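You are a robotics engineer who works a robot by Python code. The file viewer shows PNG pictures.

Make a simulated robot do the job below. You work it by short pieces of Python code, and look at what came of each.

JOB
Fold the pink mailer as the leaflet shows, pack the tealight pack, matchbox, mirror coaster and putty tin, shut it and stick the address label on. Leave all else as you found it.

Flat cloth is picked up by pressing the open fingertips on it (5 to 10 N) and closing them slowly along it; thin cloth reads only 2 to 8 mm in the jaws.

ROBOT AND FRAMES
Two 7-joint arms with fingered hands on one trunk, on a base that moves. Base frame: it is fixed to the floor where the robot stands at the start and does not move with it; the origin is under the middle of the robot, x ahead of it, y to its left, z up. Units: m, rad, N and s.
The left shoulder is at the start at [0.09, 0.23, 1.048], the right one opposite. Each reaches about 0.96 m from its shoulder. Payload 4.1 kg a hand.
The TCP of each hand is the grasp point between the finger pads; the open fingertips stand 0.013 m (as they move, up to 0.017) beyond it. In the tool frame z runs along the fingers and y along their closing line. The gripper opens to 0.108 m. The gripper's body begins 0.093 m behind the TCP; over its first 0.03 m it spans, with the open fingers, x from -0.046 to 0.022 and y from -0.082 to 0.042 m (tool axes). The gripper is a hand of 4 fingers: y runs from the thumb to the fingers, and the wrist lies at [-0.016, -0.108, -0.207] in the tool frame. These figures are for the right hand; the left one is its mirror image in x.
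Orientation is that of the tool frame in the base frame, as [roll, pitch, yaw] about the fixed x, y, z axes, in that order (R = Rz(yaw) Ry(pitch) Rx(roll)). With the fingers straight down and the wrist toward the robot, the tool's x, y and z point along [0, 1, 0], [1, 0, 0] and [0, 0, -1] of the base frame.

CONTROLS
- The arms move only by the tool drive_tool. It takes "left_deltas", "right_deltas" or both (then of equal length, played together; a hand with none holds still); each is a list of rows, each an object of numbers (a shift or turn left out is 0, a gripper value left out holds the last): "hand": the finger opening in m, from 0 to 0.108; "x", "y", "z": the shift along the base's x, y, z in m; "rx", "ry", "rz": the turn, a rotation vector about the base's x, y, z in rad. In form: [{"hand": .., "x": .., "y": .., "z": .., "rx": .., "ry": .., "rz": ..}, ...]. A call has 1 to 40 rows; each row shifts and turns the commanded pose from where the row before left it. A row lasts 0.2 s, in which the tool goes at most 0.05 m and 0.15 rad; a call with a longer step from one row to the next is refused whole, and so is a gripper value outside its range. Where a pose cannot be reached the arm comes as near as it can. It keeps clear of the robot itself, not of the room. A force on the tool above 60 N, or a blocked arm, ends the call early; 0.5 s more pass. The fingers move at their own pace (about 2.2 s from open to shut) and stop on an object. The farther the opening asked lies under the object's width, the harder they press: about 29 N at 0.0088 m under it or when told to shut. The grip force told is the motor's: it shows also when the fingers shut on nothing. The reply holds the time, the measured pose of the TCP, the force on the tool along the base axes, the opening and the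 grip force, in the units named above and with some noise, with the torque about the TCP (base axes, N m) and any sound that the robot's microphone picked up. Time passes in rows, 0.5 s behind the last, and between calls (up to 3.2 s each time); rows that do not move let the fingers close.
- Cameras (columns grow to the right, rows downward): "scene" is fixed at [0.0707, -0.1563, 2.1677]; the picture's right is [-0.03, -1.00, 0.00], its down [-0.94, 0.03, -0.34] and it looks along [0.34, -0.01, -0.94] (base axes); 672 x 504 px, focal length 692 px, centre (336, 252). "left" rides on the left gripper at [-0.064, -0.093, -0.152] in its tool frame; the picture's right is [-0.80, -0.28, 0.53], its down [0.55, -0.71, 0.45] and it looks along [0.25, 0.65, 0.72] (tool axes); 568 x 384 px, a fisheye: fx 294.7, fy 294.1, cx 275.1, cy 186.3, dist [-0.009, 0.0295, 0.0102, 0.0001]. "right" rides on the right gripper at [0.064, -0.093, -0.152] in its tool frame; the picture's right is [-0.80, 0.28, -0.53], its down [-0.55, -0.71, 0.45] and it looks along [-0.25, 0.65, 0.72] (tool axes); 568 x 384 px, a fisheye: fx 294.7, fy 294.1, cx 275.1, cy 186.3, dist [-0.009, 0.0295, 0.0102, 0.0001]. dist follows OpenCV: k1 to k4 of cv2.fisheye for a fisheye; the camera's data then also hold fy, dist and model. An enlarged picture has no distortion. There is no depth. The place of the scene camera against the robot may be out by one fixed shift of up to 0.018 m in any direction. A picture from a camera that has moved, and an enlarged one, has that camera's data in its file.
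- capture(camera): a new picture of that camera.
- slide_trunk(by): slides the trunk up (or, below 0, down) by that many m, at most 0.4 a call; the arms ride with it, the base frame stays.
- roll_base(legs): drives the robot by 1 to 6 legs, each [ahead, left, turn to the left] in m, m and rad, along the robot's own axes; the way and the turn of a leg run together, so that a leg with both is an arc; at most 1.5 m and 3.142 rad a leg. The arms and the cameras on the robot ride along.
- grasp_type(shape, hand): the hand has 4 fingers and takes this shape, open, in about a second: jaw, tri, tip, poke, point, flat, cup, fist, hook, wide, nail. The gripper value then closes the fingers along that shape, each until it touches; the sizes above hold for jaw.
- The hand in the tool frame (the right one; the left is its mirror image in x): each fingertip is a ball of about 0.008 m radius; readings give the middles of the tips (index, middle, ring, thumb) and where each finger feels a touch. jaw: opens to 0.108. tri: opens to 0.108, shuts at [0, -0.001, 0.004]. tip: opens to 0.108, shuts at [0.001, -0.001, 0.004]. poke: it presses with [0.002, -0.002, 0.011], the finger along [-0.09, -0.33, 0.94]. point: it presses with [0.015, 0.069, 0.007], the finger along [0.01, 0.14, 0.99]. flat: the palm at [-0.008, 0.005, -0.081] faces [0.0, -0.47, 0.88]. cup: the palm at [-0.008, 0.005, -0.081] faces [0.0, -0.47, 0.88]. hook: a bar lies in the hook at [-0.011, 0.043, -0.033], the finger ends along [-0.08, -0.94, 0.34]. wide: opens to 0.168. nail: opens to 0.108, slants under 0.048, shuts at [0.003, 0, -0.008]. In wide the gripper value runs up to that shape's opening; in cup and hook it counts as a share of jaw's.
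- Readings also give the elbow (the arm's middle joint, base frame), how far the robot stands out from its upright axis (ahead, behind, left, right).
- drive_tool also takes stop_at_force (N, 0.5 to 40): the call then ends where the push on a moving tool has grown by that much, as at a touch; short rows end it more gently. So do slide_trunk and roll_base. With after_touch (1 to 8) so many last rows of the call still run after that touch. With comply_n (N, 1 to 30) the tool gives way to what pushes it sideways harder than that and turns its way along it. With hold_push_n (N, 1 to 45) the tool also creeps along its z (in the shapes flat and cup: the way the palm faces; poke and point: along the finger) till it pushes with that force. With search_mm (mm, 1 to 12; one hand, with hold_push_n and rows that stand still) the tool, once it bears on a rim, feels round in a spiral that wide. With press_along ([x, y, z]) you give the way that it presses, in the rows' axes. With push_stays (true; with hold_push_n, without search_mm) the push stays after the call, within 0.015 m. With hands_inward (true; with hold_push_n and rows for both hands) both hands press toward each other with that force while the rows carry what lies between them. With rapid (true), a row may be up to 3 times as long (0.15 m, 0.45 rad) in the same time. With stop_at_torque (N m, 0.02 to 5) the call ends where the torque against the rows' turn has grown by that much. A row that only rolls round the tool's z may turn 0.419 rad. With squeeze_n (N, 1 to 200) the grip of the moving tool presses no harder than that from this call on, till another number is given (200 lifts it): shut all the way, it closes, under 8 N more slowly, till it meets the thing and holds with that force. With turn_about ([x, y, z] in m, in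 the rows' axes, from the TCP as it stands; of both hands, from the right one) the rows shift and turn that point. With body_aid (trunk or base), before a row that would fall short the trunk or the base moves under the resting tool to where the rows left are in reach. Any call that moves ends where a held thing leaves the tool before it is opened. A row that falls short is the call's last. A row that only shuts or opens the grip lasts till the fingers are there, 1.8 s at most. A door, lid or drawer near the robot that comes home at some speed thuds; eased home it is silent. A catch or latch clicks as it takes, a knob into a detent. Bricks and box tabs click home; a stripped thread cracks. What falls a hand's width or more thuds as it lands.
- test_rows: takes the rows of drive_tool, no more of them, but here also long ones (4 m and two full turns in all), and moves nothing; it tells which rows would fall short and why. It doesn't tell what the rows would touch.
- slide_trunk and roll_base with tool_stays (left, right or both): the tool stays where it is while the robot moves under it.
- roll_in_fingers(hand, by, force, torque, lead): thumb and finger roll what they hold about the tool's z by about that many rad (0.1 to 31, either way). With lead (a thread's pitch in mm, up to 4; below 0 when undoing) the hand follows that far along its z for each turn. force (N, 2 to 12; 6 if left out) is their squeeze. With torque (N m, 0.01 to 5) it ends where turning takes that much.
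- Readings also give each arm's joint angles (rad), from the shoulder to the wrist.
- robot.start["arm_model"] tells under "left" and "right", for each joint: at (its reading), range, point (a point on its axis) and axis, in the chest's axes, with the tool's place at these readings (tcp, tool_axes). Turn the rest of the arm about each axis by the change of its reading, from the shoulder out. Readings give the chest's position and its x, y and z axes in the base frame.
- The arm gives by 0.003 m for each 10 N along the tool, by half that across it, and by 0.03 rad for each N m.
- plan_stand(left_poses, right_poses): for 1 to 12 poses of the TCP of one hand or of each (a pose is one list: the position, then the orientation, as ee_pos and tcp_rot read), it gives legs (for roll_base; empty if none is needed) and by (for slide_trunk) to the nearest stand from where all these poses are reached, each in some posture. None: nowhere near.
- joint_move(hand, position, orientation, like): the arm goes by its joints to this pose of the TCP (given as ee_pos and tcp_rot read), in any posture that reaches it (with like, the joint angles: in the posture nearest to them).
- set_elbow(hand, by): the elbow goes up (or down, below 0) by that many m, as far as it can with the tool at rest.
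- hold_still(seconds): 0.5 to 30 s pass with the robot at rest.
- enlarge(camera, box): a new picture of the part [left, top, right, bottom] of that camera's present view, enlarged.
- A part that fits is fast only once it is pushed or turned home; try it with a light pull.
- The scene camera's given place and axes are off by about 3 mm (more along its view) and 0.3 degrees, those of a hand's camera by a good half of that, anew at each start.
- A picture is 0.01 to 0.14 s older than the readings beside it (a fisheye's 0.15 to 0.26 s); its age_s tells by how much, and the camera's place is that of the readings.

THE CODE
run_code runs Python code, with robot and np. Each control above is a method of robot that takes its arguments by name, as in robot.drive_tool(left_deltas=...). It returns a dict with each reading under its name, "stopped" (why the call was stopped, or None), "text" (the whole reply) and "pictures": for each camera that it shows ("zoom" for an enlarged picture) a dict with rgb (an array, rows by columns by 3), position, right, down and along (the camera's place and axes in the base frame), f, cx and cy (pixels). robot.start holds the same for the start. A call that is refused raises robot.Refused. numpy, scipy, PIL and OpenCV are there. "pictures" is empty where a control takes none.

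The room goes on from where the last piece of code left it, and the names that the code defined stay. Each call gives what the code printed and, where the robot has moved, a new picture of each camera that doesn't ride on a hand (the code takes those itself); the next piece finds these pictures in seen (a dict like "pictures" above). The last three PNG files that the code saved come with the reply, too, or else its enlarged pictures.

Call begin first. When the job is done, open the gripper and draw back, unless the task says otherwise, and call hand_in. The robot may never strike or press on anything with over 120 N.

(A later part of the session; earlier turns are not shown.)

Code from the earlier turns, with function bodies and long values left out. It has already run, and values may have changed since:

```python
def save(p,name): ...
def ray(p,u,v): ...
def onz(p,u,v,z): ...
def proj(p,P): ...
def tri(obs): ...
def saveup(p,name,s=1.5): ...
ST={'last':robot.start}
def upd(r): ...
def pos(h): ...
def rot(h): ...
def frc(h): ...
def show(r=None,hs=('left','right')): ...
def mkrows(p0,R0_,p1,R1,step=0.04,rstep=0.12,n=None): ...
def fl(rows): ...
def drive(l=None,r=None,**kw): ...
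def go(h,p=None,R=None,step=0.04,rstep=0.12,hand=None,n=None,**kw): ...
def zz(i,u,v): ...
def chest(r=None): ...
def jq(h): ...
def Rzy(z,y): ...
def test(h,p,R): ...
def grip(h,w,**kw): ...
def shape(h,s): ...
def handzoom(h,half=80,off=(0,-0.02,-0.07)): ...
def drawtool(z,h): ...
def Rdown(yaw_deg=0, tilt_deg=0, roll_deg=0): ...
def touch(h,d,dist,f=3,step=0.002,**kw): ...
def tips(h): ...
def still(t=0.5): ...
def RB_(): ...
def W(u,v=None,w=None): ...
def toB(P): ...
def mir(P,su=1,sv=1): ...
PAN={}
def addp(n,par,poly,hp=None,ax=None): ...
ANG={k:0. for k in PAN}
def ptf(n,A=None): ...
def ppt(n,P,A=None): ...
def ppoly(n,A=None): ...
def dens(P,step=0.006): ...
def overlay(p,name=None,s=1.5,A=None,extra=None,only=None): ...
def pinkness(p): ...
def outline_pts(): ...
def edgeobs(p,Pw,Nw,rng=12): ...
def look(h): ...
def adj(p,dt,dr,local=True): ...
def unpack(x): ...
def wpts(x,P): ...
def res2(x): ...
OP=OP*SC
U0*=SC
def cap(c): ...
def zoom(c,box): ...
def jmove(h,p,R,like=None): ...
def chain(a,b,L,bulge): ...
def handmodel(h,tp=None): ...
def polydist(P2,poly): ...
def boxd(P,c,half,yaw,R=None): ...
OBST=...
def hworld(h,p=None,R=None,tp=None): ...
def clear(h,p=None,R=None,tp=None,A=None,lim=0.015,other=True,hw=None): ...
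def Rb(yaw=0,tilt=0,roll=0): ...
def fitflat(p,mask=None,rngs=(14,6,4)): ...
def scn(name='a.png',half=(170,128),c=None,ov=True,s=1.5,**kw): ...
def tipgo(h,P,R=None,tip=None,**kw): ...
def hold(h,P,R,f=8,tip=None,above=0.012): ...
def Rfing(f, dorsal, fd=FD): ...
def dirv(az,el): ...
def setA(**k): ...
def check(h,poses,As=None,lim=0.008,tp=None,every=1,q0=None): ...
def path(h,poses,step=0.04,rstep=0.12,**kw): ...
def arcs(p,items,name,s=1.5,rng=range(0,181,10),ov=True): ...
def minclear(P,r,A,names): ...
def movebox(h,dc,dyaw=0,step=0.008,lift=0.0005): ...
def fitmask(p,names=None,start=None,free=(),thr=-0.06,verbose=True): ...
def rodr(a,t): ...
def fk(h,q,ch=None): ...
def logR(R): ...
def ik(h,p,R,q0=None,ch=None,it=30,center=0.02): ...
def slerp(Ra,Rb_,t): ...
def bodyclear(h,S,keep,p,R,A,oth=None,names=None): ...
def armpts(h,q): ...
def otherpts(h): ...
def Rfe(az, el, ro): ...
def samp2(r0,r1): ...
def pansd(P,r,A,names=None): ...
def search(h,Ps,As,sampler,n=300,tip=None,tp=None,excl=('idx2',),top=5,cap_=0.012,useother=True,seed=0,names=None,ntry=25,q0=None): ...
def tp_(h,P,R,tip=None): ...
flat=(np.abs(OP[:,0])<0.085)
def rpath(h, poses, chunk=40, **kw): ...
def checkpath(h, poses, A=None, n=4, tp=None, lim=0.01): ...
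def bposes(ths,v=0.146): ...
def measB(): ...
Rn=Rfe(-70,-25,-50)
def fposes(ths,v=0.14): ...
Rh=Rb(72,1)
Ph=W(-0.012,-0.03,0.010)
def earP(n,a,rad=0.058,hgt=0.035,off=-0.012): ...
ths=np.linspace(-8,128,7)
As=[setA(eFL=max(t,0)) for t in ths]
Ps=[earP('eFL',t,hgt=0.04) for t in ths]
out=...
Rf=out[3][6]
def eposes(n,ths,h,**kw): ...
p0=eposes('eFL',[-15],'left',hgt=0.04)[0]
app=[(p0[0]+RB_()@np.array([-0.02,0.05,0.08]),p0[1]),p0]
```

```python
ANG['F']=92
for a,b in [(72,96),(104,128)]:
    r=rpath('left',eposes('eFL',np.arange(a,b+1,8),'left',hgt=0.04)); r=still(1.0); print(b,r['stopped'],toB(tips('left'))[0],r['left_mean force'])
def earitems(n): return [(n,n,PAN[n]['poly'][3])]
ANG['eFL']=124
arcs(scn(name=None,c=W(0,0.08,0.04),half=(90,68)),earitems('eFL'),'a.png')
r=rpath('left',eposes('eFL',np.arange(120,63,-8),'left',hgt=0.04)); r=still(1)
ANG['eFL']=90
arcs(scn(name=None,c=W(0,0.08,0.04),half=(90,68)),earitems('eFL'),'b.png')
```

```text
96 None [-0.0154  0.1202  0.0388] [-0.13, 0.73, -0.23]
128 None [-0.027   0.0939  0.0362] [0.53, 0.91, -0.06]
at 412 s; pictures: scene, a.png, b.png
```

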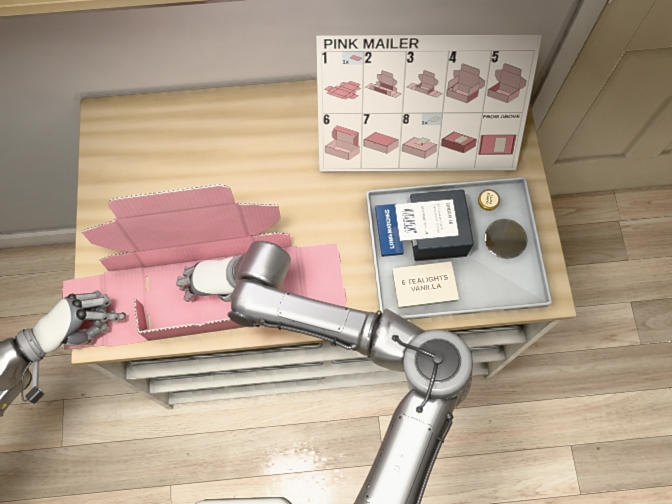

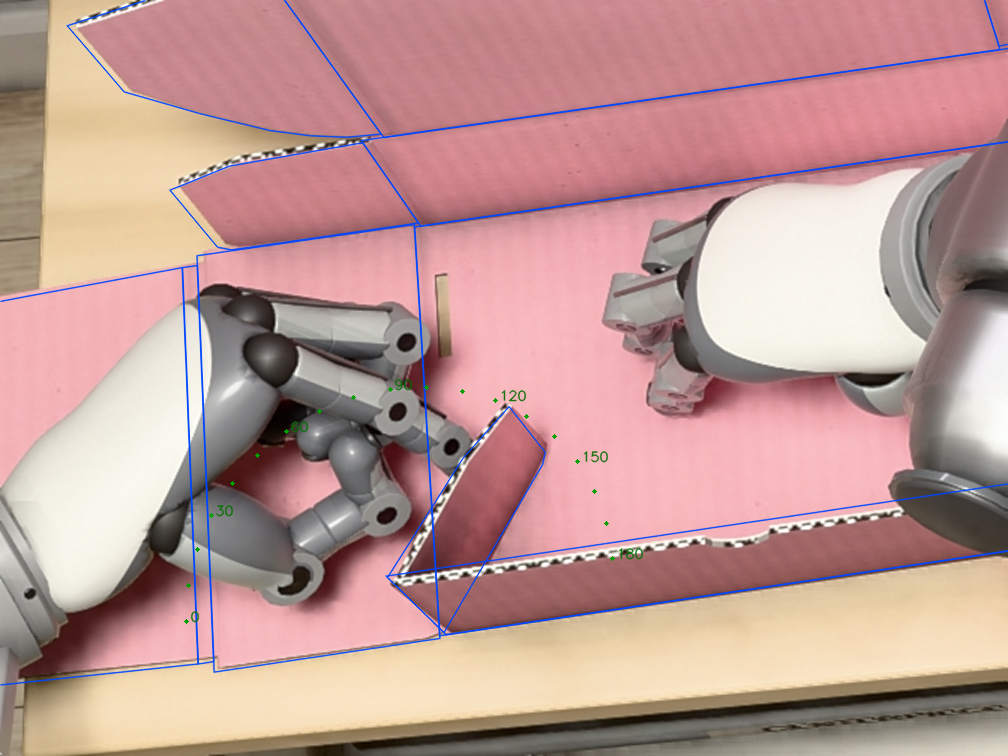

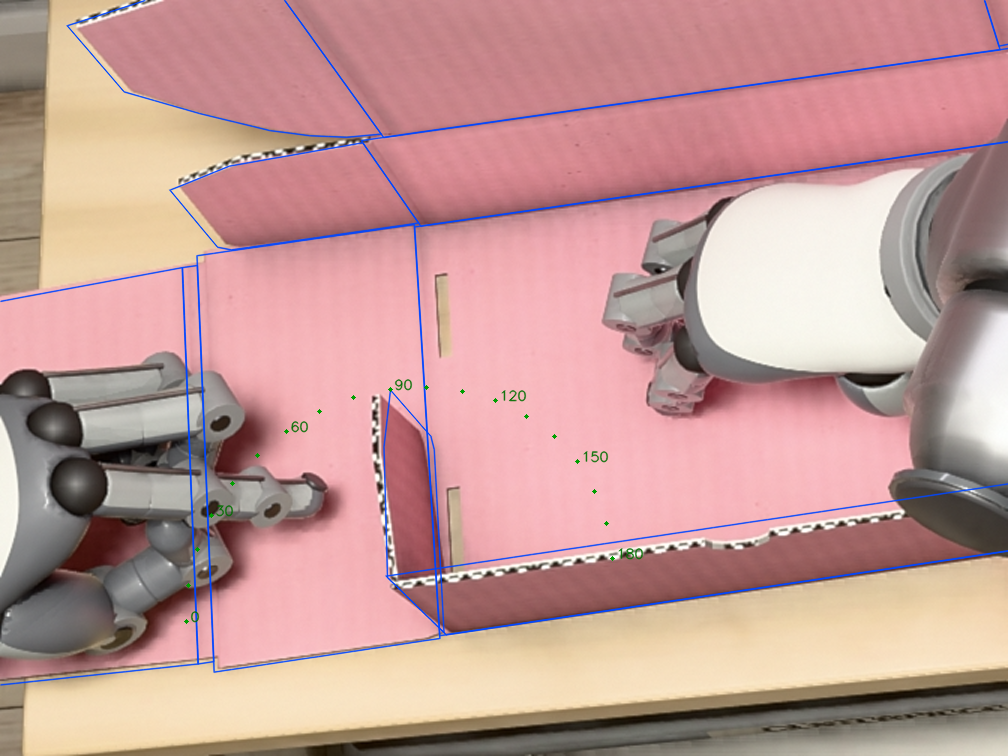

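```python
r=rpath('left',eposes('eFL',[80,96,108,118,126,132],'left',hgt=0.04)); r=still(1.0)
r=rpath('left',eposes('eFL',[122,110,96,80,64],'left',hgt=0.04)); r=still(0.5)
ANG['F']=90
arcs(scn(name=None,c=W(0,0.08,0.04),half=(90,68)),earitems('eFL'),'b.png')
ths=np.linspace(-10,130,8); As=[setA(eBL=max(t,0),B=88) for t in ths]; ANG['B']=87; Ps=[earP('eBL',t,hgt=0.035) for t in ths]
out=search('left',Ps,As,samp2([(-150,-90),(-55,-10),(-170,30)],[(-110,-40),(-60,-10),(-170,30)]),n=1500,ntry=60,top=6,cap_=0.006)
```

```text
clear 0.006 margin 0.47 arm 0.084 True [-105.  -45.  -50. -108.  -18. -133.] [ 0.62  0.77 -0.73  1.16 -0.31  0.71  1.82]
clear 0.006 margin 0.59 arm 0.059 True [-105.  -15. -150.  -57.  -59.   23.] [ 1.35  1.1  -1.57  1.73  1.52 -0.63  2.14]
clear 0.006 margin 0.88 arm 0.045 True [-128.  -46.  -66.  -56.  -54.   27.] [ 0.85  0.8  -1.    0.91 -0.28  0.99  1.99]
clear 0.006 margin 0.43 arm 0.101 True [-120.  -26.  -96. -100.  -19. -132.] [ 0.9   1.05 -1.32  1.42  0.14  0.33  2.34]
clear 0.006 margin 0.43 arm 0.087 True [-110.  -52.  -36.  -96.  -14. -139.] [ 0.79  0.7  -0.8   0.81 -0.36  1.14  1.64]
clear 0.006 margin 0.42 arm 0.112 True [-136.  -32. -112.  -94.  -16. -139.] [ 1.29  1.05 -1.81  1.3   0.09  0.49  2.57]
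at 416 s; pictures: scene, b.png
```

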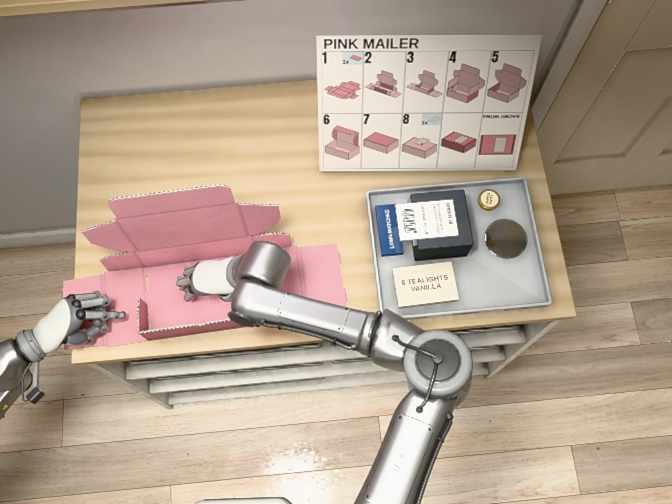

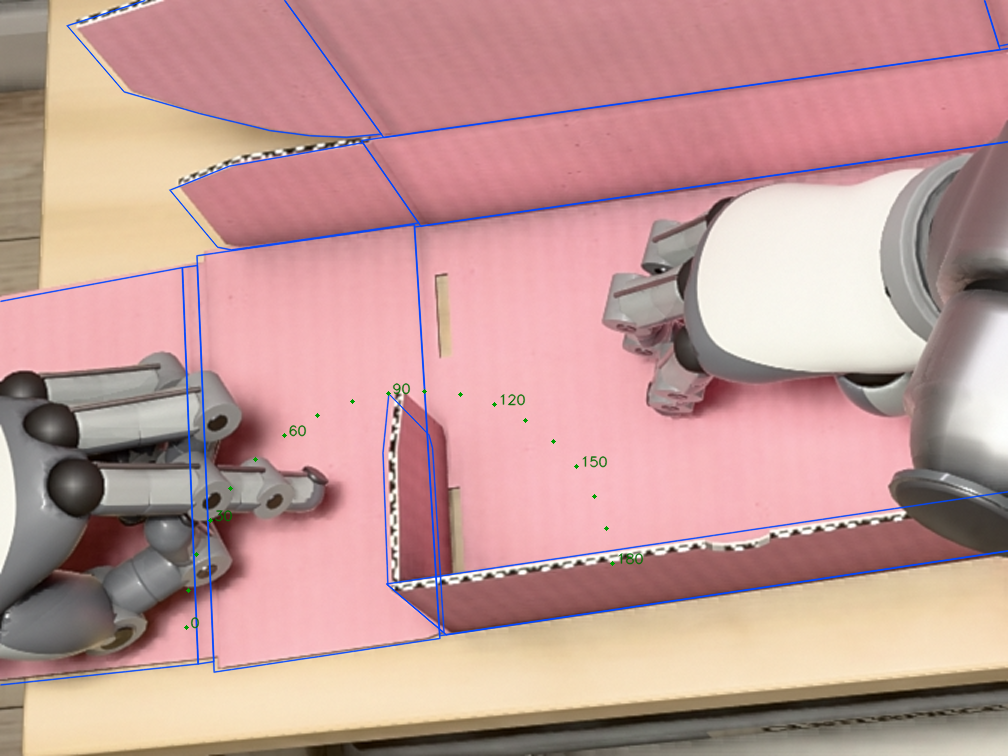

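```python
ANG['eFL']=92
Rf=out[3][6]
def eposes(n,ths,h,**kw): return [tp_(h,earP(n,t,**kw),Rf(np.clip((t+10)/140,0,1.1))) for t in ths]
ths=np.arange(-10,132,10); check('left',eposes('eBL',ths,'left'),[setA(eBL=max(t,0)) for t in ths],lim=0.006)
p0=eposes('eBL',[-18],'left')[0]
app=[(pos('left')+RB_()@np.array([0.0,0.08,0.05]),rot('left')),(p0[0]+RB_()@np.array([0.0,0.08,0.03]),p0[1]),(p0[0]+RB_()@np.array([0.0,0.04,0.0]),p0[1]),p0]
ok=checkpath('left',app)
```

```text
0  mg0.43@7 {}
1  mg0.55@7 {'eBL': (2, 'idx2')}
2  mg0.68@7 {'eBL': (2, 'idx2')}
3  mg0.79@7 {'eBL': (2, 'idx2')}
4  mg0.72@4 {'eBL': (2, 'idx2')}
5  mg0.64@4 {'eBL': (2, 'idx2')}
6  mg0.58@4 {'eBL': (2, 'idx2')}
7  mg0.54@4 {'eBL': (2, 'idx2')}
8  mg0.50@4 {'eBL': (2, 'idx2')}
9  mg0.47@4 {'eBL': (2, 'idx2')}
10  mg0.45@4 {'eBL': (2, 'idx2')}
11  mg0.44@4 {'eBL': (2, 'idx2')}
12  mg0.44@4 {'eBL': (2, 'idx2')}
13  mg0.45@4 {'eFL': (4, 'th1'), 'eBL': (2, 'idx2')}
14  mg0.46@4 {'eBL': (2, 'idx2')}
path left {'eBL': (8, 'th1', 3)} margin 0.69 arm 0.098
at 416 s; pictures: none, as the robot has not moved
```

```python
r=rpath('left',app)
for a,b in [(-10,30),(38,78)]:
    r=rpath('left',eposes('eBL',np.arange(a,b+1,8),'left')); r=still(); print(b,r['stopped'],toB(tips('left'))[0],r['left_mean force'])
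ANG['eBL']=74; ANG['B']=92
z=scn(c=W(0,0.08,0.04),half=(110,82)); overlay(cap('right'),'b.png')
```

```text
30 None [0.0616 0.1739 0.0326] [2.55, 0.83, 0.3]
78 None [0.0242 0.1382 0.0381] [0.5, 1.18, 0.5]
at 424 s; pictures: scene, a.png, b.png
```

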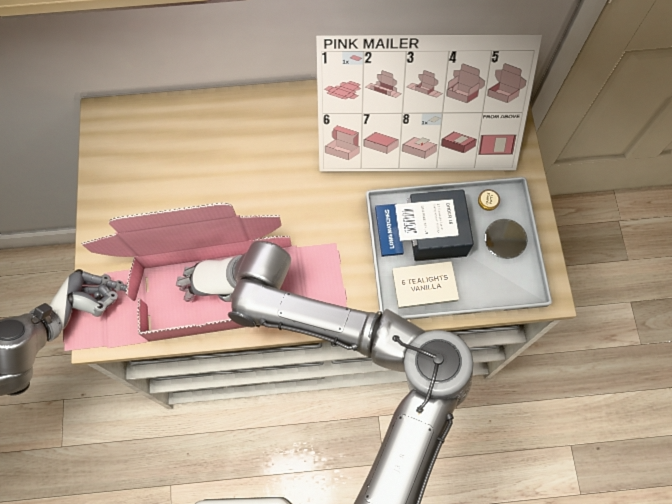

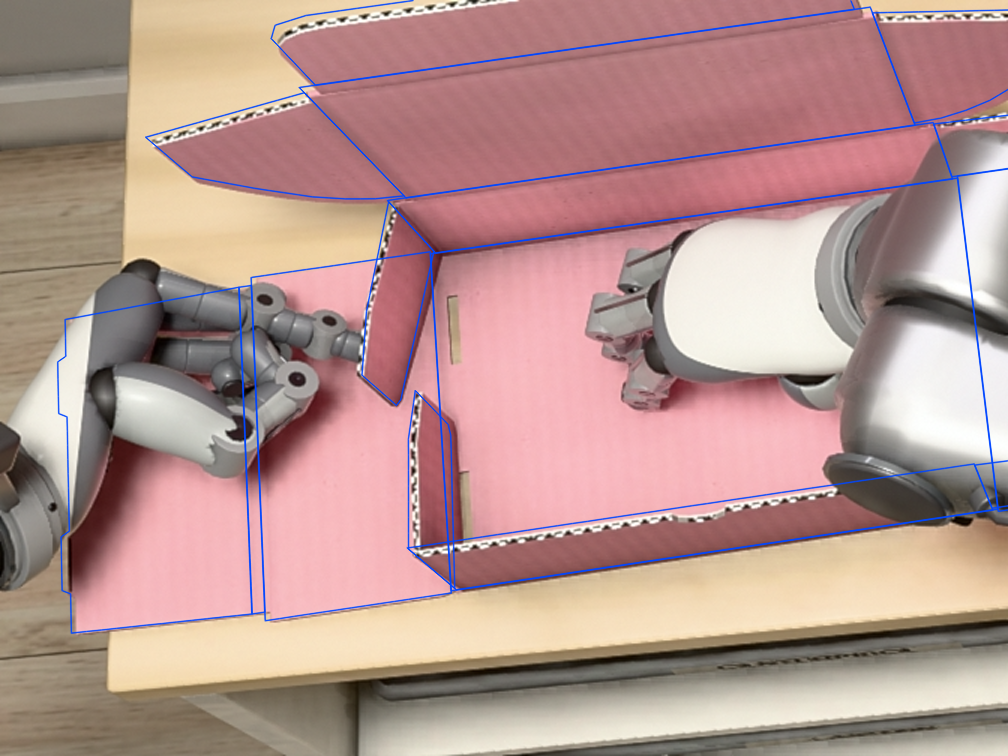

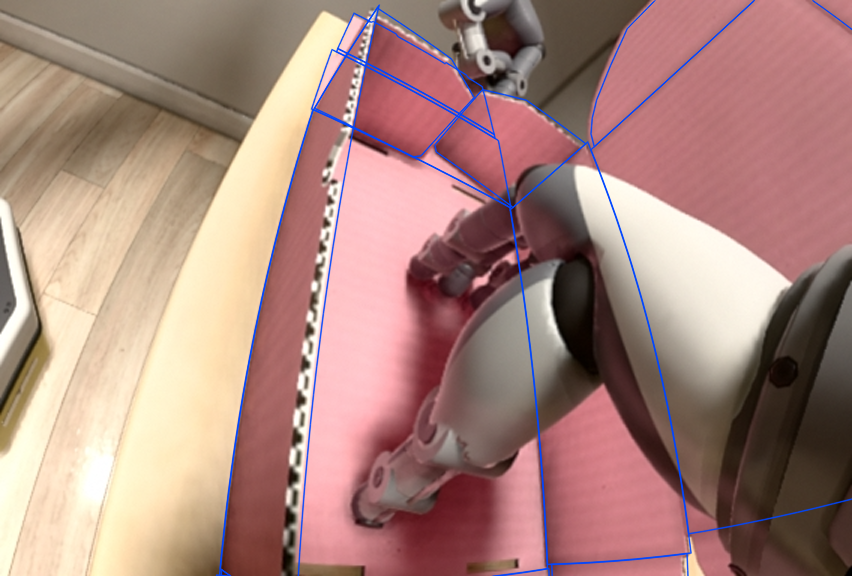

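```python
ANG['B']=92.5
for a,b in [(84,100),(108,132)]:
    r=rpath('left',eposes('eBL',np.arange(a,b+1,8),'left')); r=still(1.0); print(b,r['stopped'],toB(tips('left'))[0],r['left_mean force'])
ANG['eBL']=126
arcs(scn(name=None,c=W(0,0.08,0.04),half=(90,68)),earitems('eBL'),'a.png')
r=rpath('left',eposes('eBL',np.arange(124,59,-8),'left')); r=still(1)
ANG['eBL']=90
arcs(scn(name=None,c=W(0,0.08,0.04),half=(90,68)),earitems('eBL'),'b.png')
```

```text
100 None [0.0148 0.1158 0.0342] [-0.23, 0.59, 0.1]
132 None [0.0239 0.0862 0.0316] [-0.31, 0.72, 0.08]
at 432 s; pictures: scene, a.png, b.png
```

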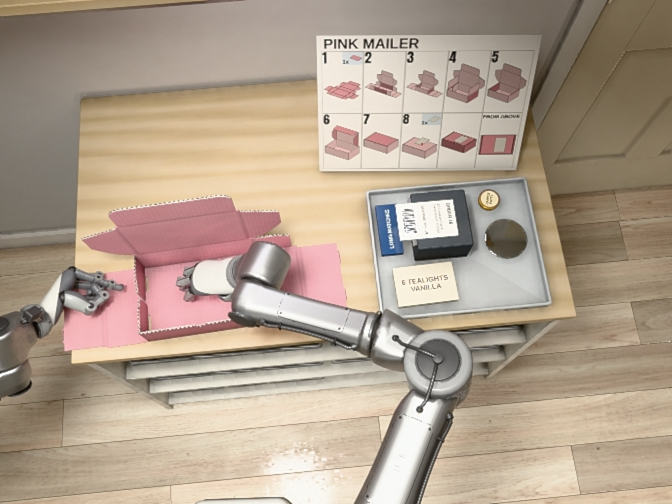

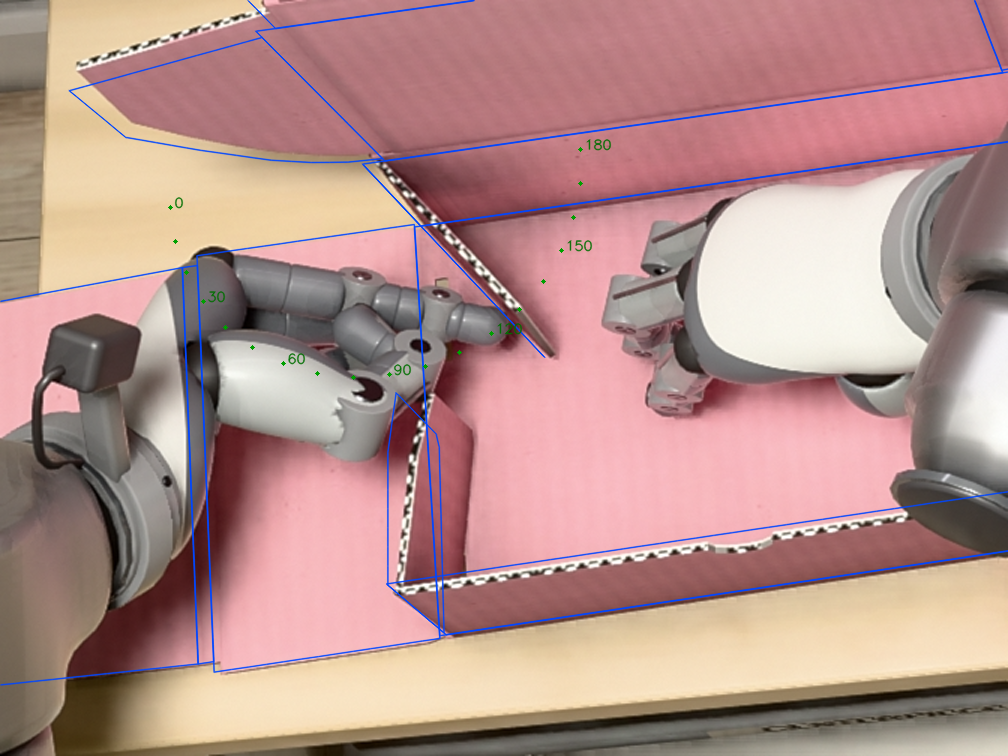

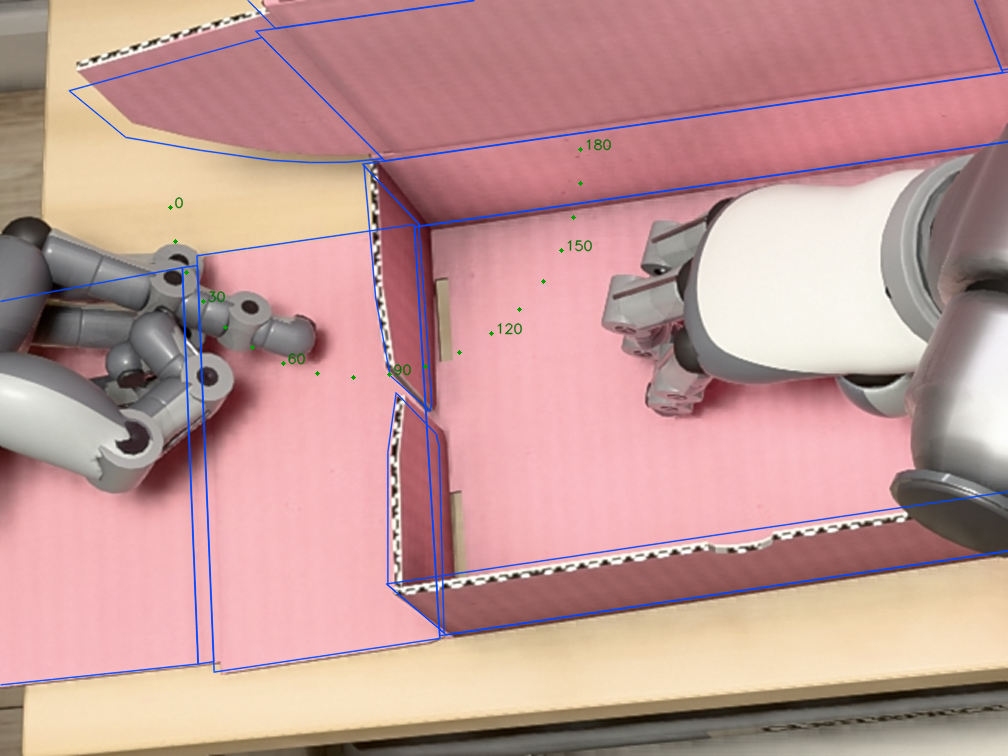

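```python
ANG.update(B=90.5,lid=1.5,eFL=91,eBL=89,F=90)
r=go('left',pos('left')+RB_()@np.array([-0.02,0.07,0.12])); 
r=go('right',pos('right')+[0,0,0.13],step=0.02)
ok=checkpath('right',[(W(-0.10,-0.24,0.17),Rb(60,20))])
if ok: r=path('right',[(W(-0.10,-0.24,0.17),Rb(60,20))])
r=shape('right','poke'); r=shape('left','jaw'); r=grip('left',0.106)
fitflat(cap('scene'),flat&(np.abs(OP[:,1])>0.2),rngs=(6,4))
Rh=Rb(-72,1); Ph=W(-0.012,0.022,0.010)
ps=[(W(-0.04,0.20,0.16),Rh),(Ph+[0,0,0.13],Rh)]
ok=checkpath('left',ps+[(Ph+[0,0,0.008],Rh)],lim=0.02)
if ok:
    r=path('left',ps); r=hold('left',Ph,Rh,f=14); print(toB(tips('left')),jq('left'))
    ths=np.linspace(-8,128,7); As=[setA(eFR=max(t,0)) for t in ths]; Ps=[earP('eFR',t,hgt=0.04) for t in ths]
    out=search('right',Ps,As,samp2([(-20,70),(-65,-20),(-60,120)],[(70,130),(-65,-20),(-60,120)]),n=600,ntry=50,top=5,cap_=0.006)
z=scn(c=W(0.0,0.0,0.05))
```

```text
path right {'eFR': (6, 'th2', 0)} margin 0.43 arm 0.074  
fit [0.4683 0.1038 0.1257] 82 0.2332758174389058
path left {'table': (9, 'mid2', 2), 'base': (7, 'mid2', 2)} margin 0.15 arm 0.058  
t 450.3 stopped: None
  left p [0.4544, 0.1238, 0.8338] rpy [3.108, -0.004, 0.437] F [-0.5, 2.0, 14.9] w 0.1028 gf 0.1
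  > left_touch: [-, [0.0106, 0.0613, 0.0123], -, [0.0069, -0.0623, 0.0087]]
[[-0.0006 -0.0386  0.0095]
 [ 0.0164 -0.0325  0.0089]
 [ 0.0341 -0.0281  0.012 ]
 [-0.0235  0.0818  0.0068]] [ 1.719  0.773 -2.145  1.585 -0.468  0.204  2.22 ]
clear 0.006 margin 0.37 arm 0.042 True [ -7. -45.  29. 122. -37.  79.] [-0.11 -0.03 -0.41  1.95 -1.51 -0.77  1.63]
clear 0.006 margin 0.44 arm 0.059 True [ 35. -40.  -7. 126. -53.  89.] [-0.02  0.52 -0.01  2.07  2.01 -0.56 -1.33]
clear 0.006 margin 0.68 arm 0.045 True [ 55. -62. -24. 107. -60.  49.] [ 0.39  0.87 -0.24  1.82  2.18 -1.04 -1.29]
clear 0.006 margin 0.35 arm 0.082 True [ -9. -60.  46. 115. -27. 108.] [ 0.23  0.1  -0.68  1.96 -1.13 -1.64  1.47]
clear 0.006 margin 0.34 arm 0.085 True [  9. -48.  46. 120. -37.  97.] [-0.06  0.05 -0.49  2.05 -1.19 -0.92  1.55]
at 450 s; pictures: scene, a.png
```

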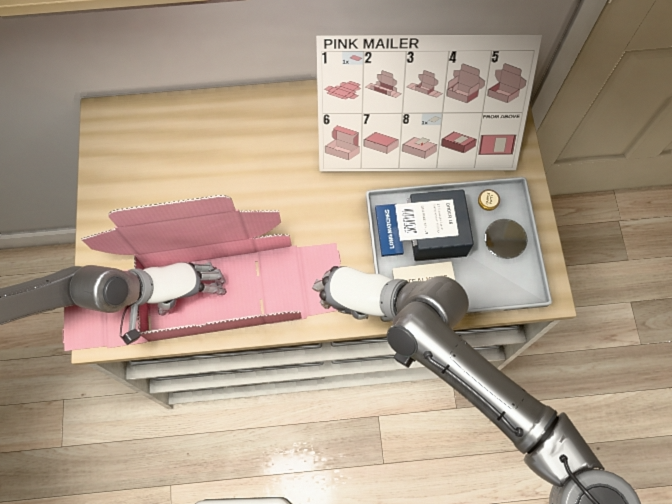

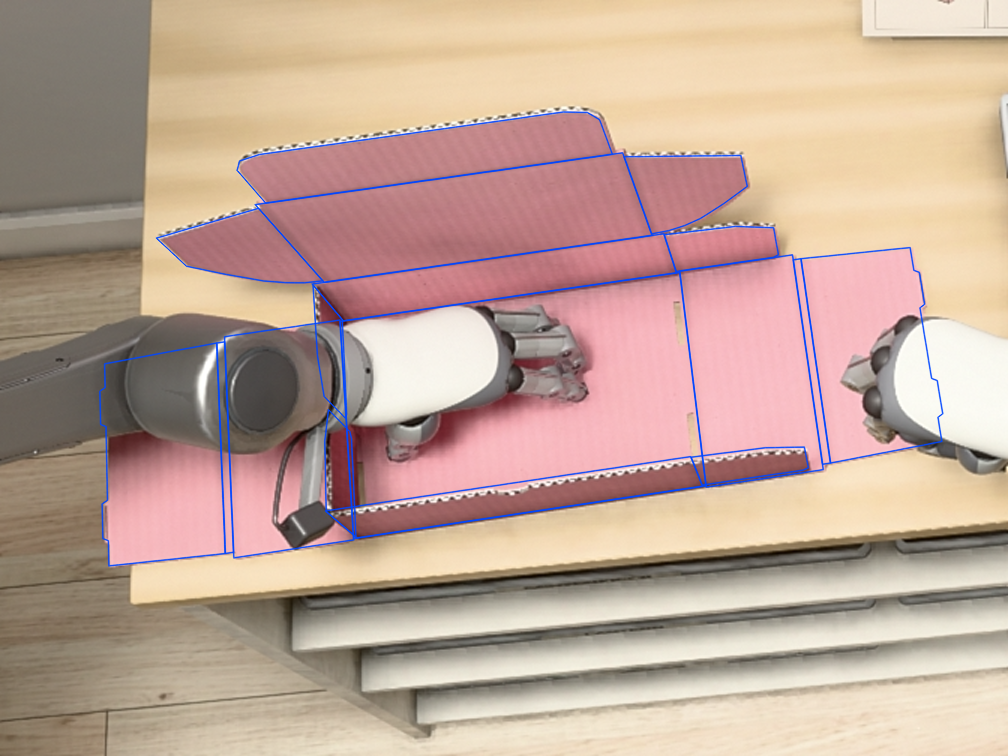

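```python
def armclr(h):
    Pa,ra=armpts(h,jq(h)); oth=otherpts(h)
    d={k:round(float((f(Pa)-ra).min()),3) for k,f in OBST.items()}; d['box']=round(float(pansd(Pa,ra,None)),3); d['other']=round(float((np.linalg.norm(Pa[:,None]-oth[0],axis=2)-ra[:,None]-oth[1]).min()),3)
    k=min(d,key=d.get); return k,d[k]
Ra,Rb2=Rfe(58,-52,-15),Rfe(110,-55,58); Rf=lambda t:slerp(Ra,Rb2,t)
ths=np.arange(-10,135,12); check('right',eposes('eFR',ths,'right',hgt=0.04),[setA(eFR=max(t,0)) for t in ths],lim=0.006,every=2)
p0=eposes('eFR',[-15],'right',hgt=0.04)[0]
app=[(p0[0]+RB_()@np.array([-0.02,-0.03,0.09]),p0[1]),p0]
if checkpath('right',app):
    r=rpath('right',app); print(armclr('right'))
    for a,b in [(-8,32),(40,88),(96,132)]:
        r=rpath('right',eposes('eFR',np.linspace(a,b,6),'right',hgt=0.04)); r=still(1.0 if b>120 else 0.5); print(b,r['stopped'],toB(tips('right'))[0],r['right_mean force'],armclr('right'))
    ANG['eFR']=126
    arcs(scn(name=None,c=W(0,-0.08,0.04),half=(90,68)),earitems('eFR'),'a.png')
    r=rpath('right',eposes('eFR',[122,110,96,80,64],'right',hgt=0.04)); r=still(0.5); ANG['eFR']=90
    arcs(scn(name=None,c=W(0,-0.08,0.04),half=(90,68)),earitems('eFR'),'b.png')
```

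```text
0  mg0.35@5 {}
2  mg0.68@5 {'eFR': (2, 'idx2')}
4  mg0.81@4 {'eFR': (3, 'idx2')}
6  mg0.83@4 {'eFR': (3, 'idx2')}
8  mg0.83@4 {'eFR': (2, 'idx2')}
10  mg0.79@4 {'eFR': (2, 'idx2')}
12  mg0.73@4 {'eFR': (2, 'idx2'), 'other': (37, 'idx2', 'idx1')}
path right {} margin 0.45 arm 0.033  
('table', 0.035)
32 None [-0.0578 -0.1698  0.0381] [-0.97, -0.19, -0.05] ('tray', 0.025)
88 None [-0.0219 -0.1311  0.0377] [0.3, -0.85, -0.24] ('tray', 0.041)
132 None [-0.0236 -0.0861  0.0394] [0.21, -1.05, -0.1] ('tray', 0.062)
at 464 s; pictures: scene, a.png, b.png
```

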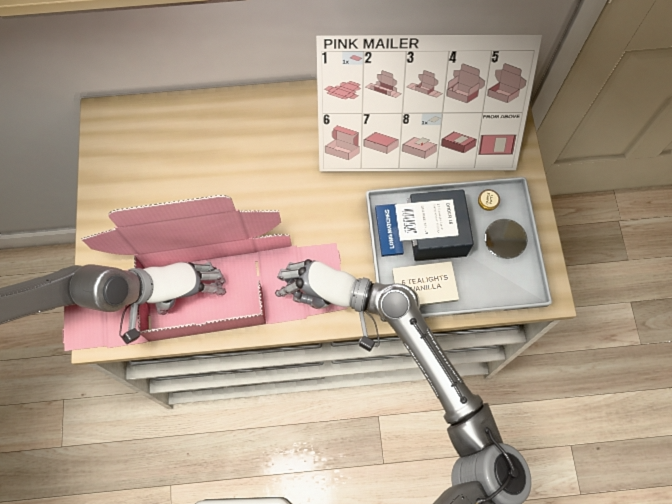

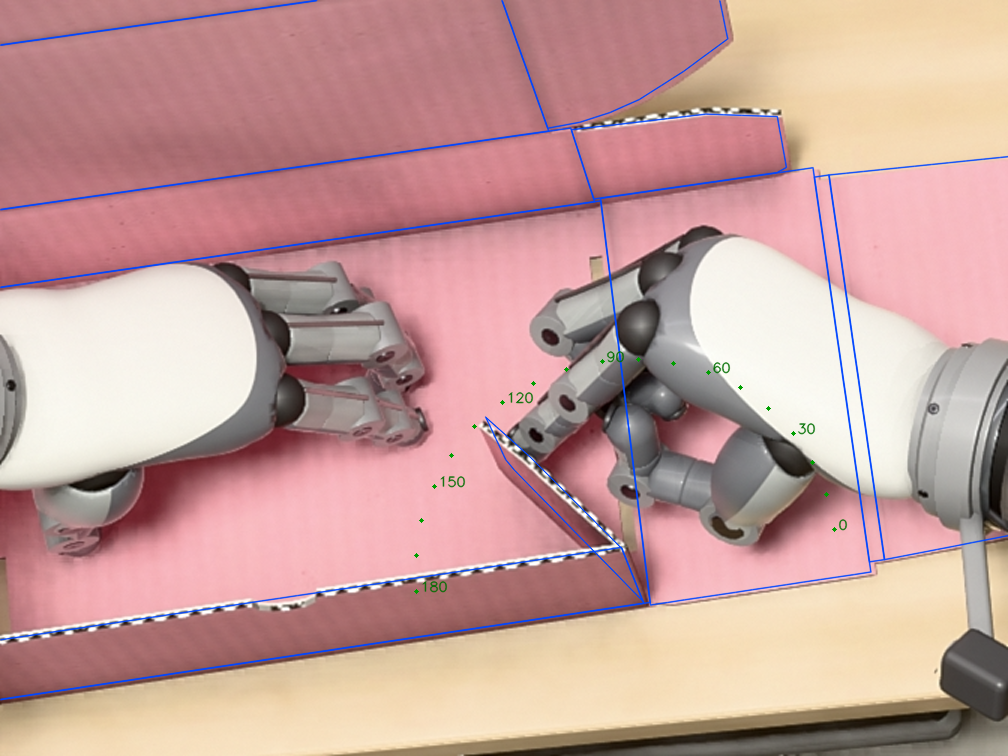

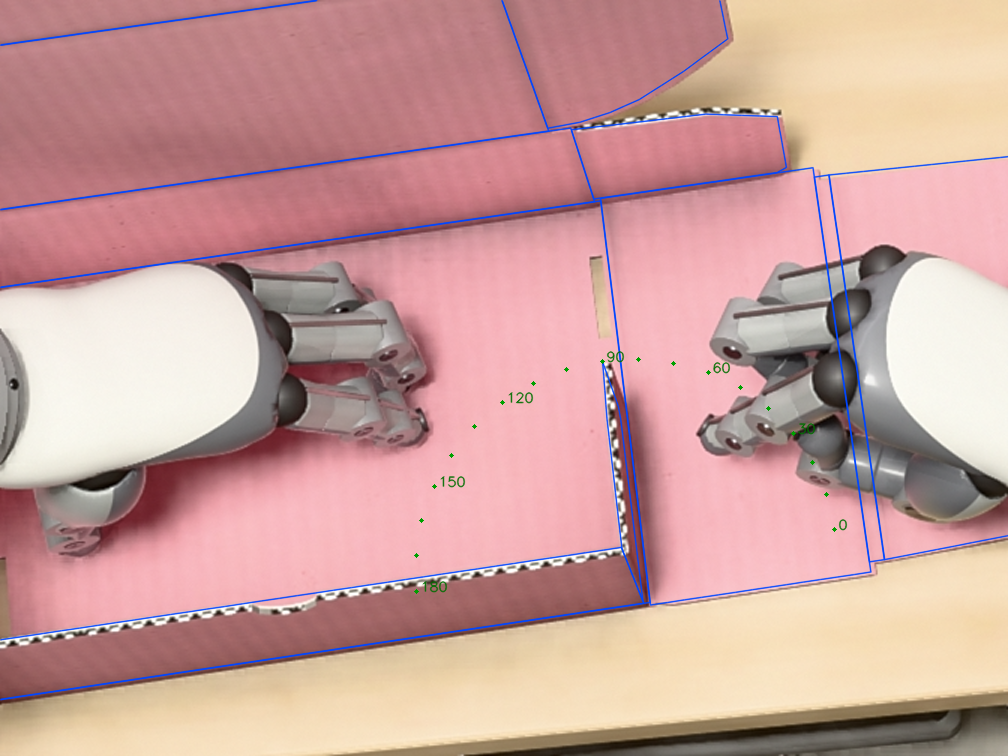

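```python
ANG['eFR']=89.5
r=go('right',pos('right')+RB_()@np.array([0.0,-0.05,0.08]))
r=upd(robot.set_elbow(hand='right',by=0.22)); print(jq('right'),r['right_elbow'],armclr('right'))
ths=np.linspace(-10,130,8); As=[setA(eBR=max(t,0)) for t in ths]; Ps=[earP('eBR',t,hgt=0.035) for t in ths]
out=search('right',Ps,As,samp2([(90,150),(-55,-10),(-30,170)],[(50,110),(-60,-10),(-30,170)]),n=1500,ntry=60,top=6,cap_=0.006)
```

```text
[ 0.84   1.201 -0.805  1.599  2.868 -0.754 -1.285] [0.1122, -0.4555, 1.0613] ('disp', 0.102)
clear 0.006 margin 0.63 arm 0.039 True [141. -30. 113. 109. -39. 146.] [ 1.14  0.59 -0.69  0.71  1.98 -1.3  -0.03]
clear 0.005 margin 0.66 arm 0.075 True [145. -30. 154.  98. -18. 149.] [ 1.42  0.67 -1.36  0.93  1.93 -1.2   0.7 ]
clear 0.006 margin 0.63 arm 0.039 True [104. -27.  98. 107. -21. 140.] [ 0.92  0.94 -1.01  1.5   1.87 -0.31  0.61]
clear 0.004 margin 0.36 arm 0.083 True [ 96. -20. 150. 100. -36. 135.] [ 1.78  0.82 -2.18  1.47  2.25 -0.39  1.67]
clear 0.004 margin 0.60 arm 0.041 True [133. -39. 106.  99. -18. 131.] [ 1.02  0.73 -0.74  1.09  1.95 -1.01  0.05]
clear 0.003 margin 0.75 arm 0.065 True [127. -26. 155. 104. -26. 162.] [ 1.46  0.77 -1.52  1.12  1.98 -1.03  1.1 ]
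at 468 s; pictures: scene
```

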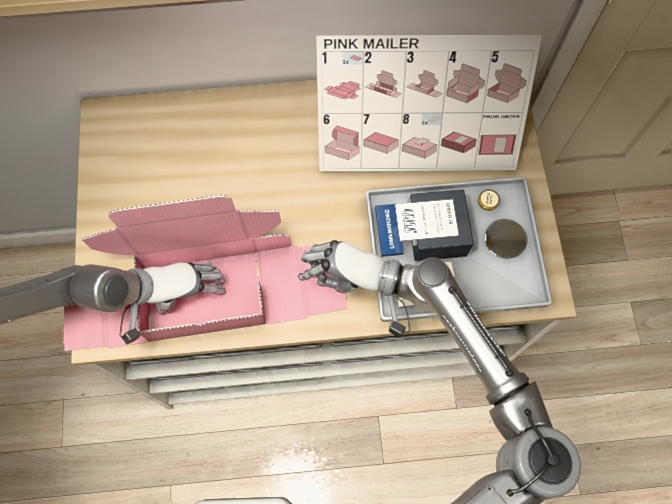

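```python
Ra,Rb2=Rfe(122,-22,138),Rfe(100,-20,140); Rf=lambda t:slerp(Ra,Rb2,t)
ths=np.arange(-10,135,12); check('right',eposes('eBR',ths,'right'),[setA(eBR=max(t,0)) for t in ths],lim=0.008,every=1,q0=out[5][7])
p0=eposes('eBR',[-18],'right')[0]
app=[(W(0.02,-0.23,0.12),slerp(rot('right'),p0[1],0.5)),(p0[0]+RB_()@np.array([0.0,-0.06,0.05]),p0[1]),(p0[0]+RB_()@np.array([0.0,-0.04,0.0]),p0[1]),p0]
ok=checkpath('right',app,lim=0.02)
```

```text
0  mg0.89@5 {}
1  mg0.98@5 {'eBR': (1, 'idx2')}
2  mg1.06@5 {'eBR': (1, 'idx2')}
3  mg0.99@4 {'eBR': (1, 'idx2')}
4  mg0.91@4 {'eBR': (1, 'idx2')}
5  mg0.83@4 {'eBR': (1, 'idx2')}
6  mg0.77@4 {'eBR': (1, 'idx2')}
7  mg0.71@4 {'eBR': (1, 'idx2')}
8  mg0.67@4 {'eBR': (1, 'idx2')}
9  mg0.64@4 {'eBR': (1, 'idx2')}
10  mg0.62@4 {'eFR': (8, 'th1'), 'eBR': (2, 'idx2')}
11  mg0.62@4 {'eFR': (7, 'th1'), 'eBR': (2, 'idx2')}
12  mg0.62@4 {'eFR': (5, 'ring1'), 'eBR': (2, 'idx2'), 'other': (34, 'idx2', 'idx1')}
path right {'eBR': (12, 'th1', 3)} margin 0.36 arm 0.083
at 468 s; pictures: none, as the robot has not moved
```

```python
for a in app:
    r=rpath('right',[a]); print(armclr('right'),jq('right'))
    assert armclr('right')[1]>0.02 and 'out of reach' not in r['text']
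for a,b in [(-10,32),(40,88),(96,131)]:
    r=rpath('right',eposes('eBR',np.linspace(a,b,6),'right')); r=still(1.0 if b>120 else 0.5); print(b,r['stopped'],toB(tips('right'))[0],r['right_mean force'],armclr('right')); ANG['B']=92
ANG['eBR']=126
arcs(scn(name=None,c=W(0,-0.08,0.04),half=(90,68)),earitems('eBR'),'a.png')
r=rpath('right',eposes('eBR',[122,110,96,80,64],'right')); r=still(0.5); ANG['eBR']=90
arcs(scn(name=None,c=W(0,-0.08,0.04),half=(90,68)),earitems('eBR'),'b.png')
```

```text
('disp', 0.135) [ 1.185  1.265 -1.203  1.644  2.403 -0.52  -0.045]
('label', 0.135) [ 1.464  0.911 -1.531  1.077  2.327 -0.913  0.73 ]
('label', 0.087) [ 1.403  0.88  -1.543  1.122  2.278 -0.808  0.747]
('label', 0.101) [ 1.475  0.853 -1.625  1.187  2.299 -0.745  0.826]
32 None [ 0.0593 -0.1702  0.0332] [0.83, -0.35, -0.15] ('label', 0.105)
88 None [ 0.0169 -0.1303  0.0322] [0.11, -0.55, 0.09] ('box', 0.125)
131 None [ 0.0165 -0.0859  0.0415] [-0.55, -0.54, 0.01] ('box', 0.112)
at 486 s; pictures: scene, a.png, b.png
```

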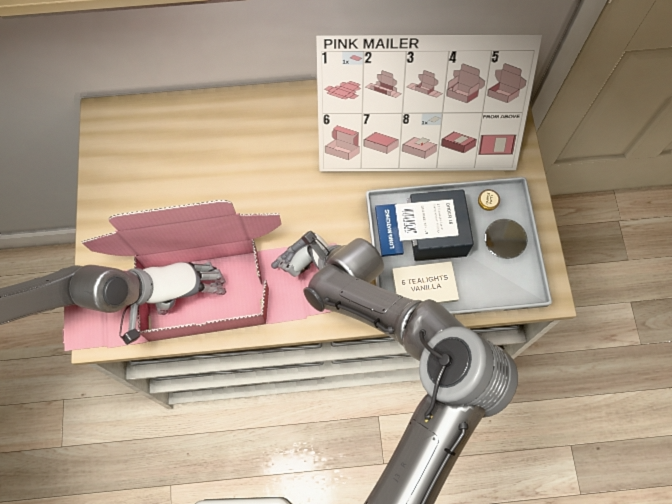

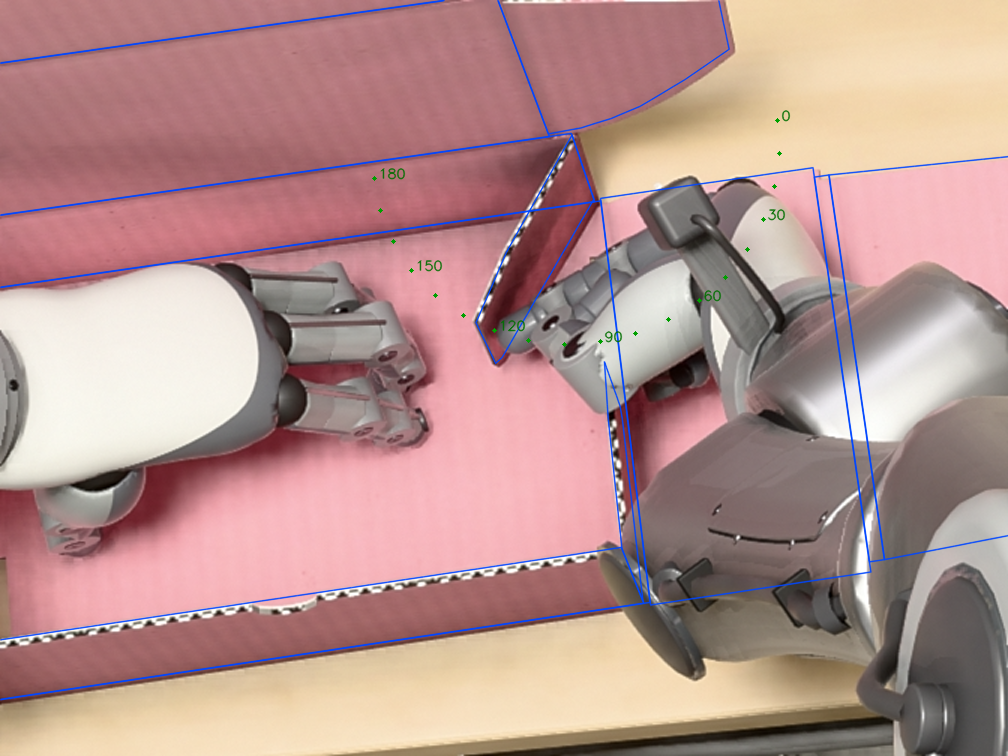

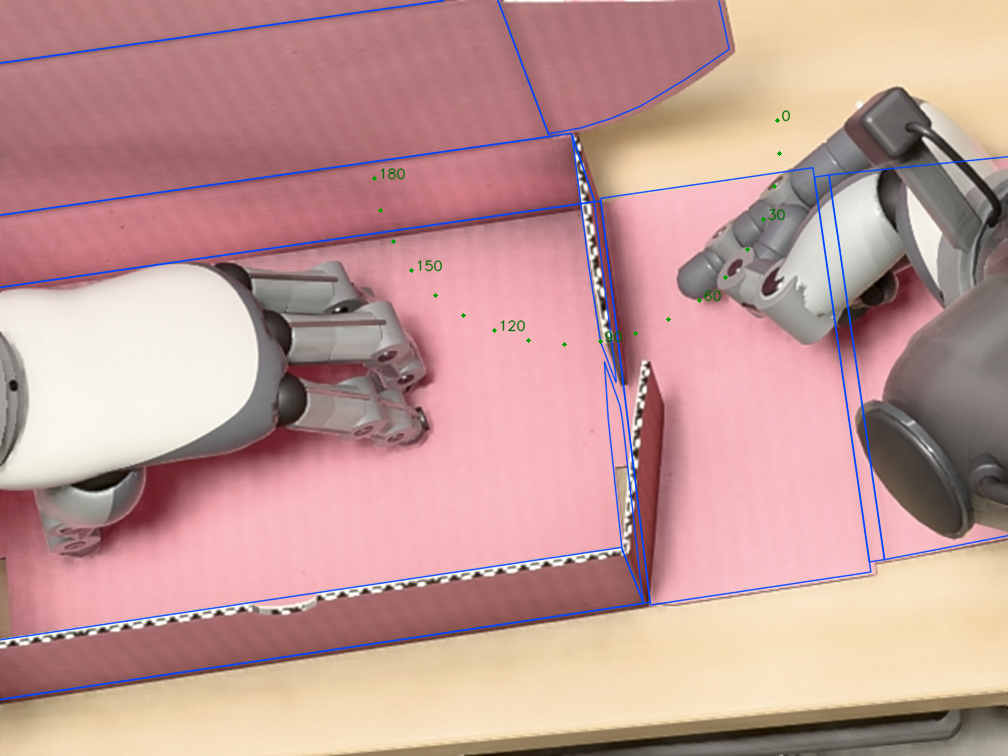

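```python
ANG.update(eBR=89,eFR=78,B=92,F=89)
Rn=Rfe(105,-25,135); Rf=lambda t:Rn
ths=[66,78,90,100,110,116]; check('right',eposes('eFR',ths,'right',hgt=0.04,rad=0.055),[setA(eFR=max(t,78)) for t in ths],lim=0.008)
r=rpath('right',eposes('eFR',ths,'right',hgt=0.04,rad=0.055)); r=still(1)
r=rpath('right',eposes('eFR',[108,98,86,70],'right',hgt=0.04,rad=0.055)); r=go('right',pos('right')+RB_()@np.array([0,-0.04,0.0])); r=still(0.5); ANG['eFR']=90
arcs(scn(name=None,c=W(0,-0.08,0.04),half=(90,68)),earitems('eFR'),'b.png'); overlay(cap('left'),'c.png')
```

```text
0 IKFAIL 0.015 0.03 mg0.03@3 {}
1 IKFAIL 0.014 0.02 mg0.03@3 {'eFR': (2, 'idx2')}
2 IKFAIL 0.014 0.02 mg0.03@3 {'eFR': (2, 'idx2')}
3 IKFAIL 0.014 0.02 mg0.03@3 {'eFR': (2, 'idx2')}
4 IKFAIL 0.015 0.03 mg0.03@3 {'eFR': (2, 'idx2')}
5 IKFAIL 0.015 0.03 mg0.03@3 {'eFR': (2, 'idx2')}
at 492 s; pictures: scene, b.png, c.png
```

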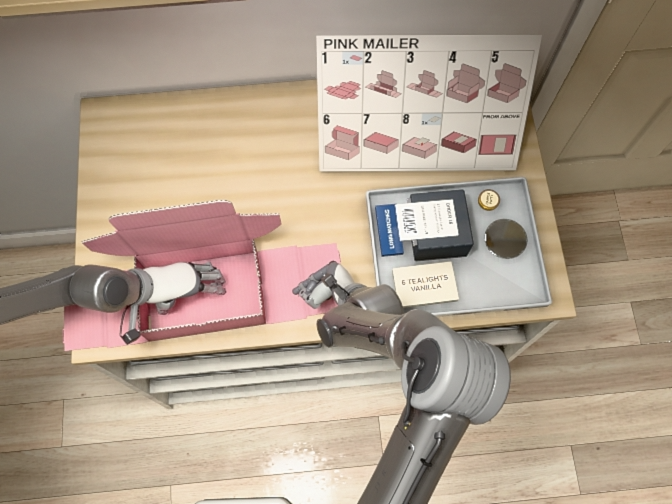

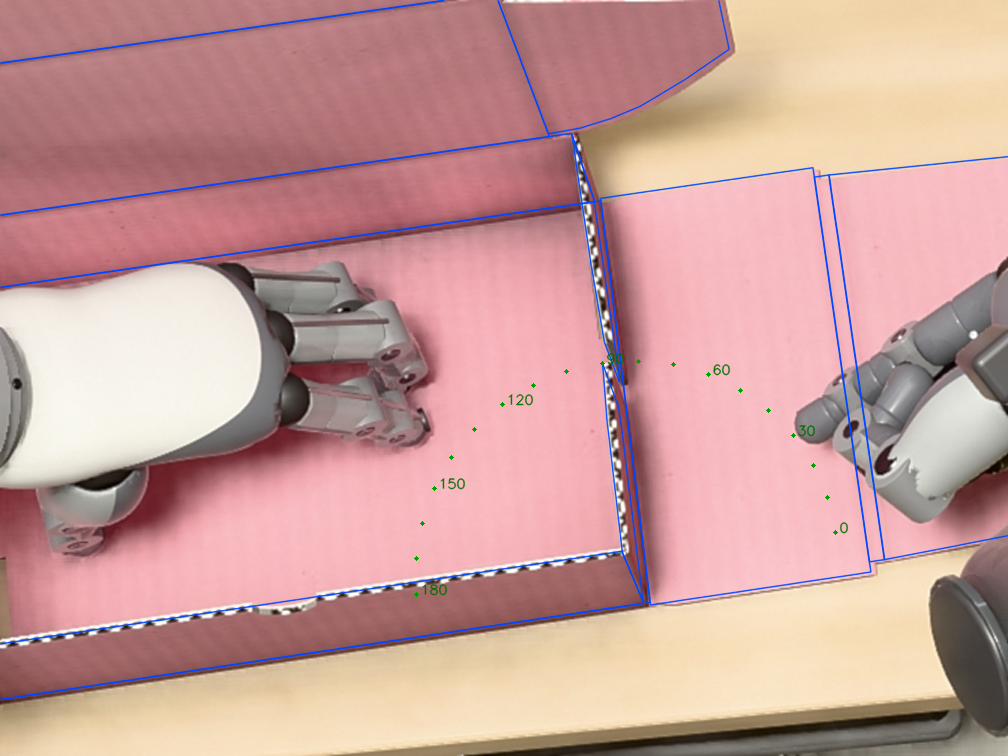

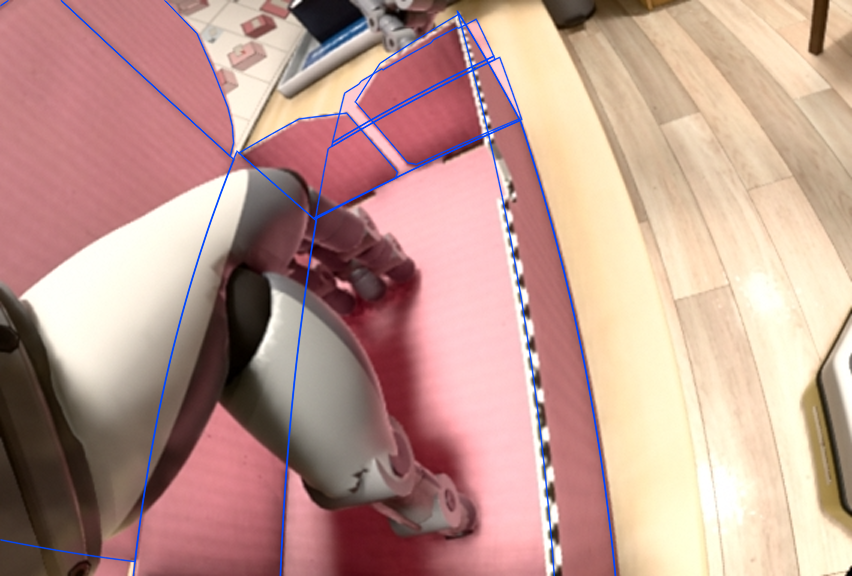

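```python
ANG.update(eFR=89.5)
print(jq('right'),ST['last']['right_elbow'])
Rn=Rfe(70,-25,50)
def fposes(ths,v=-0.14): return [tp_('right',ppt('wR',[0.25,v,0.010],setA(B=t,lid=0)),Rn) for t in ths]
app=[tp_('right',W(0.0,-0.2,0.12),slerp(rot('right'),Rn,0.4)),fposes([110],-0.18)[0],fposes([104])[0]]
if checkpath('right',app):
    r=rpath('right',app); print(armclr('right'),jq('right')); r=rpath('right',fposes(np.arange(100,77,-3))); r=still(0.5); r=rpath('right',fposes([84,92,104])+fposes([110],-0.2))
    m=measB(); print(m); ANG.update(B=m-1,lid=1)
z=scn(c=W(0.0,-0.1,0.05))
```

```text
[ 2.033  0.937 -2.552  1.984  2.48   0.166  1.141] [0.2049, -0.2976, 1.3222]
path right {} margin 0.03 arm 0.074  
('table', 0.083) [ 1.564  1.105 -2.046  2.056  2.108  1.121  0.276]
88.0
at 501 s; pictures: scene, a.png
```

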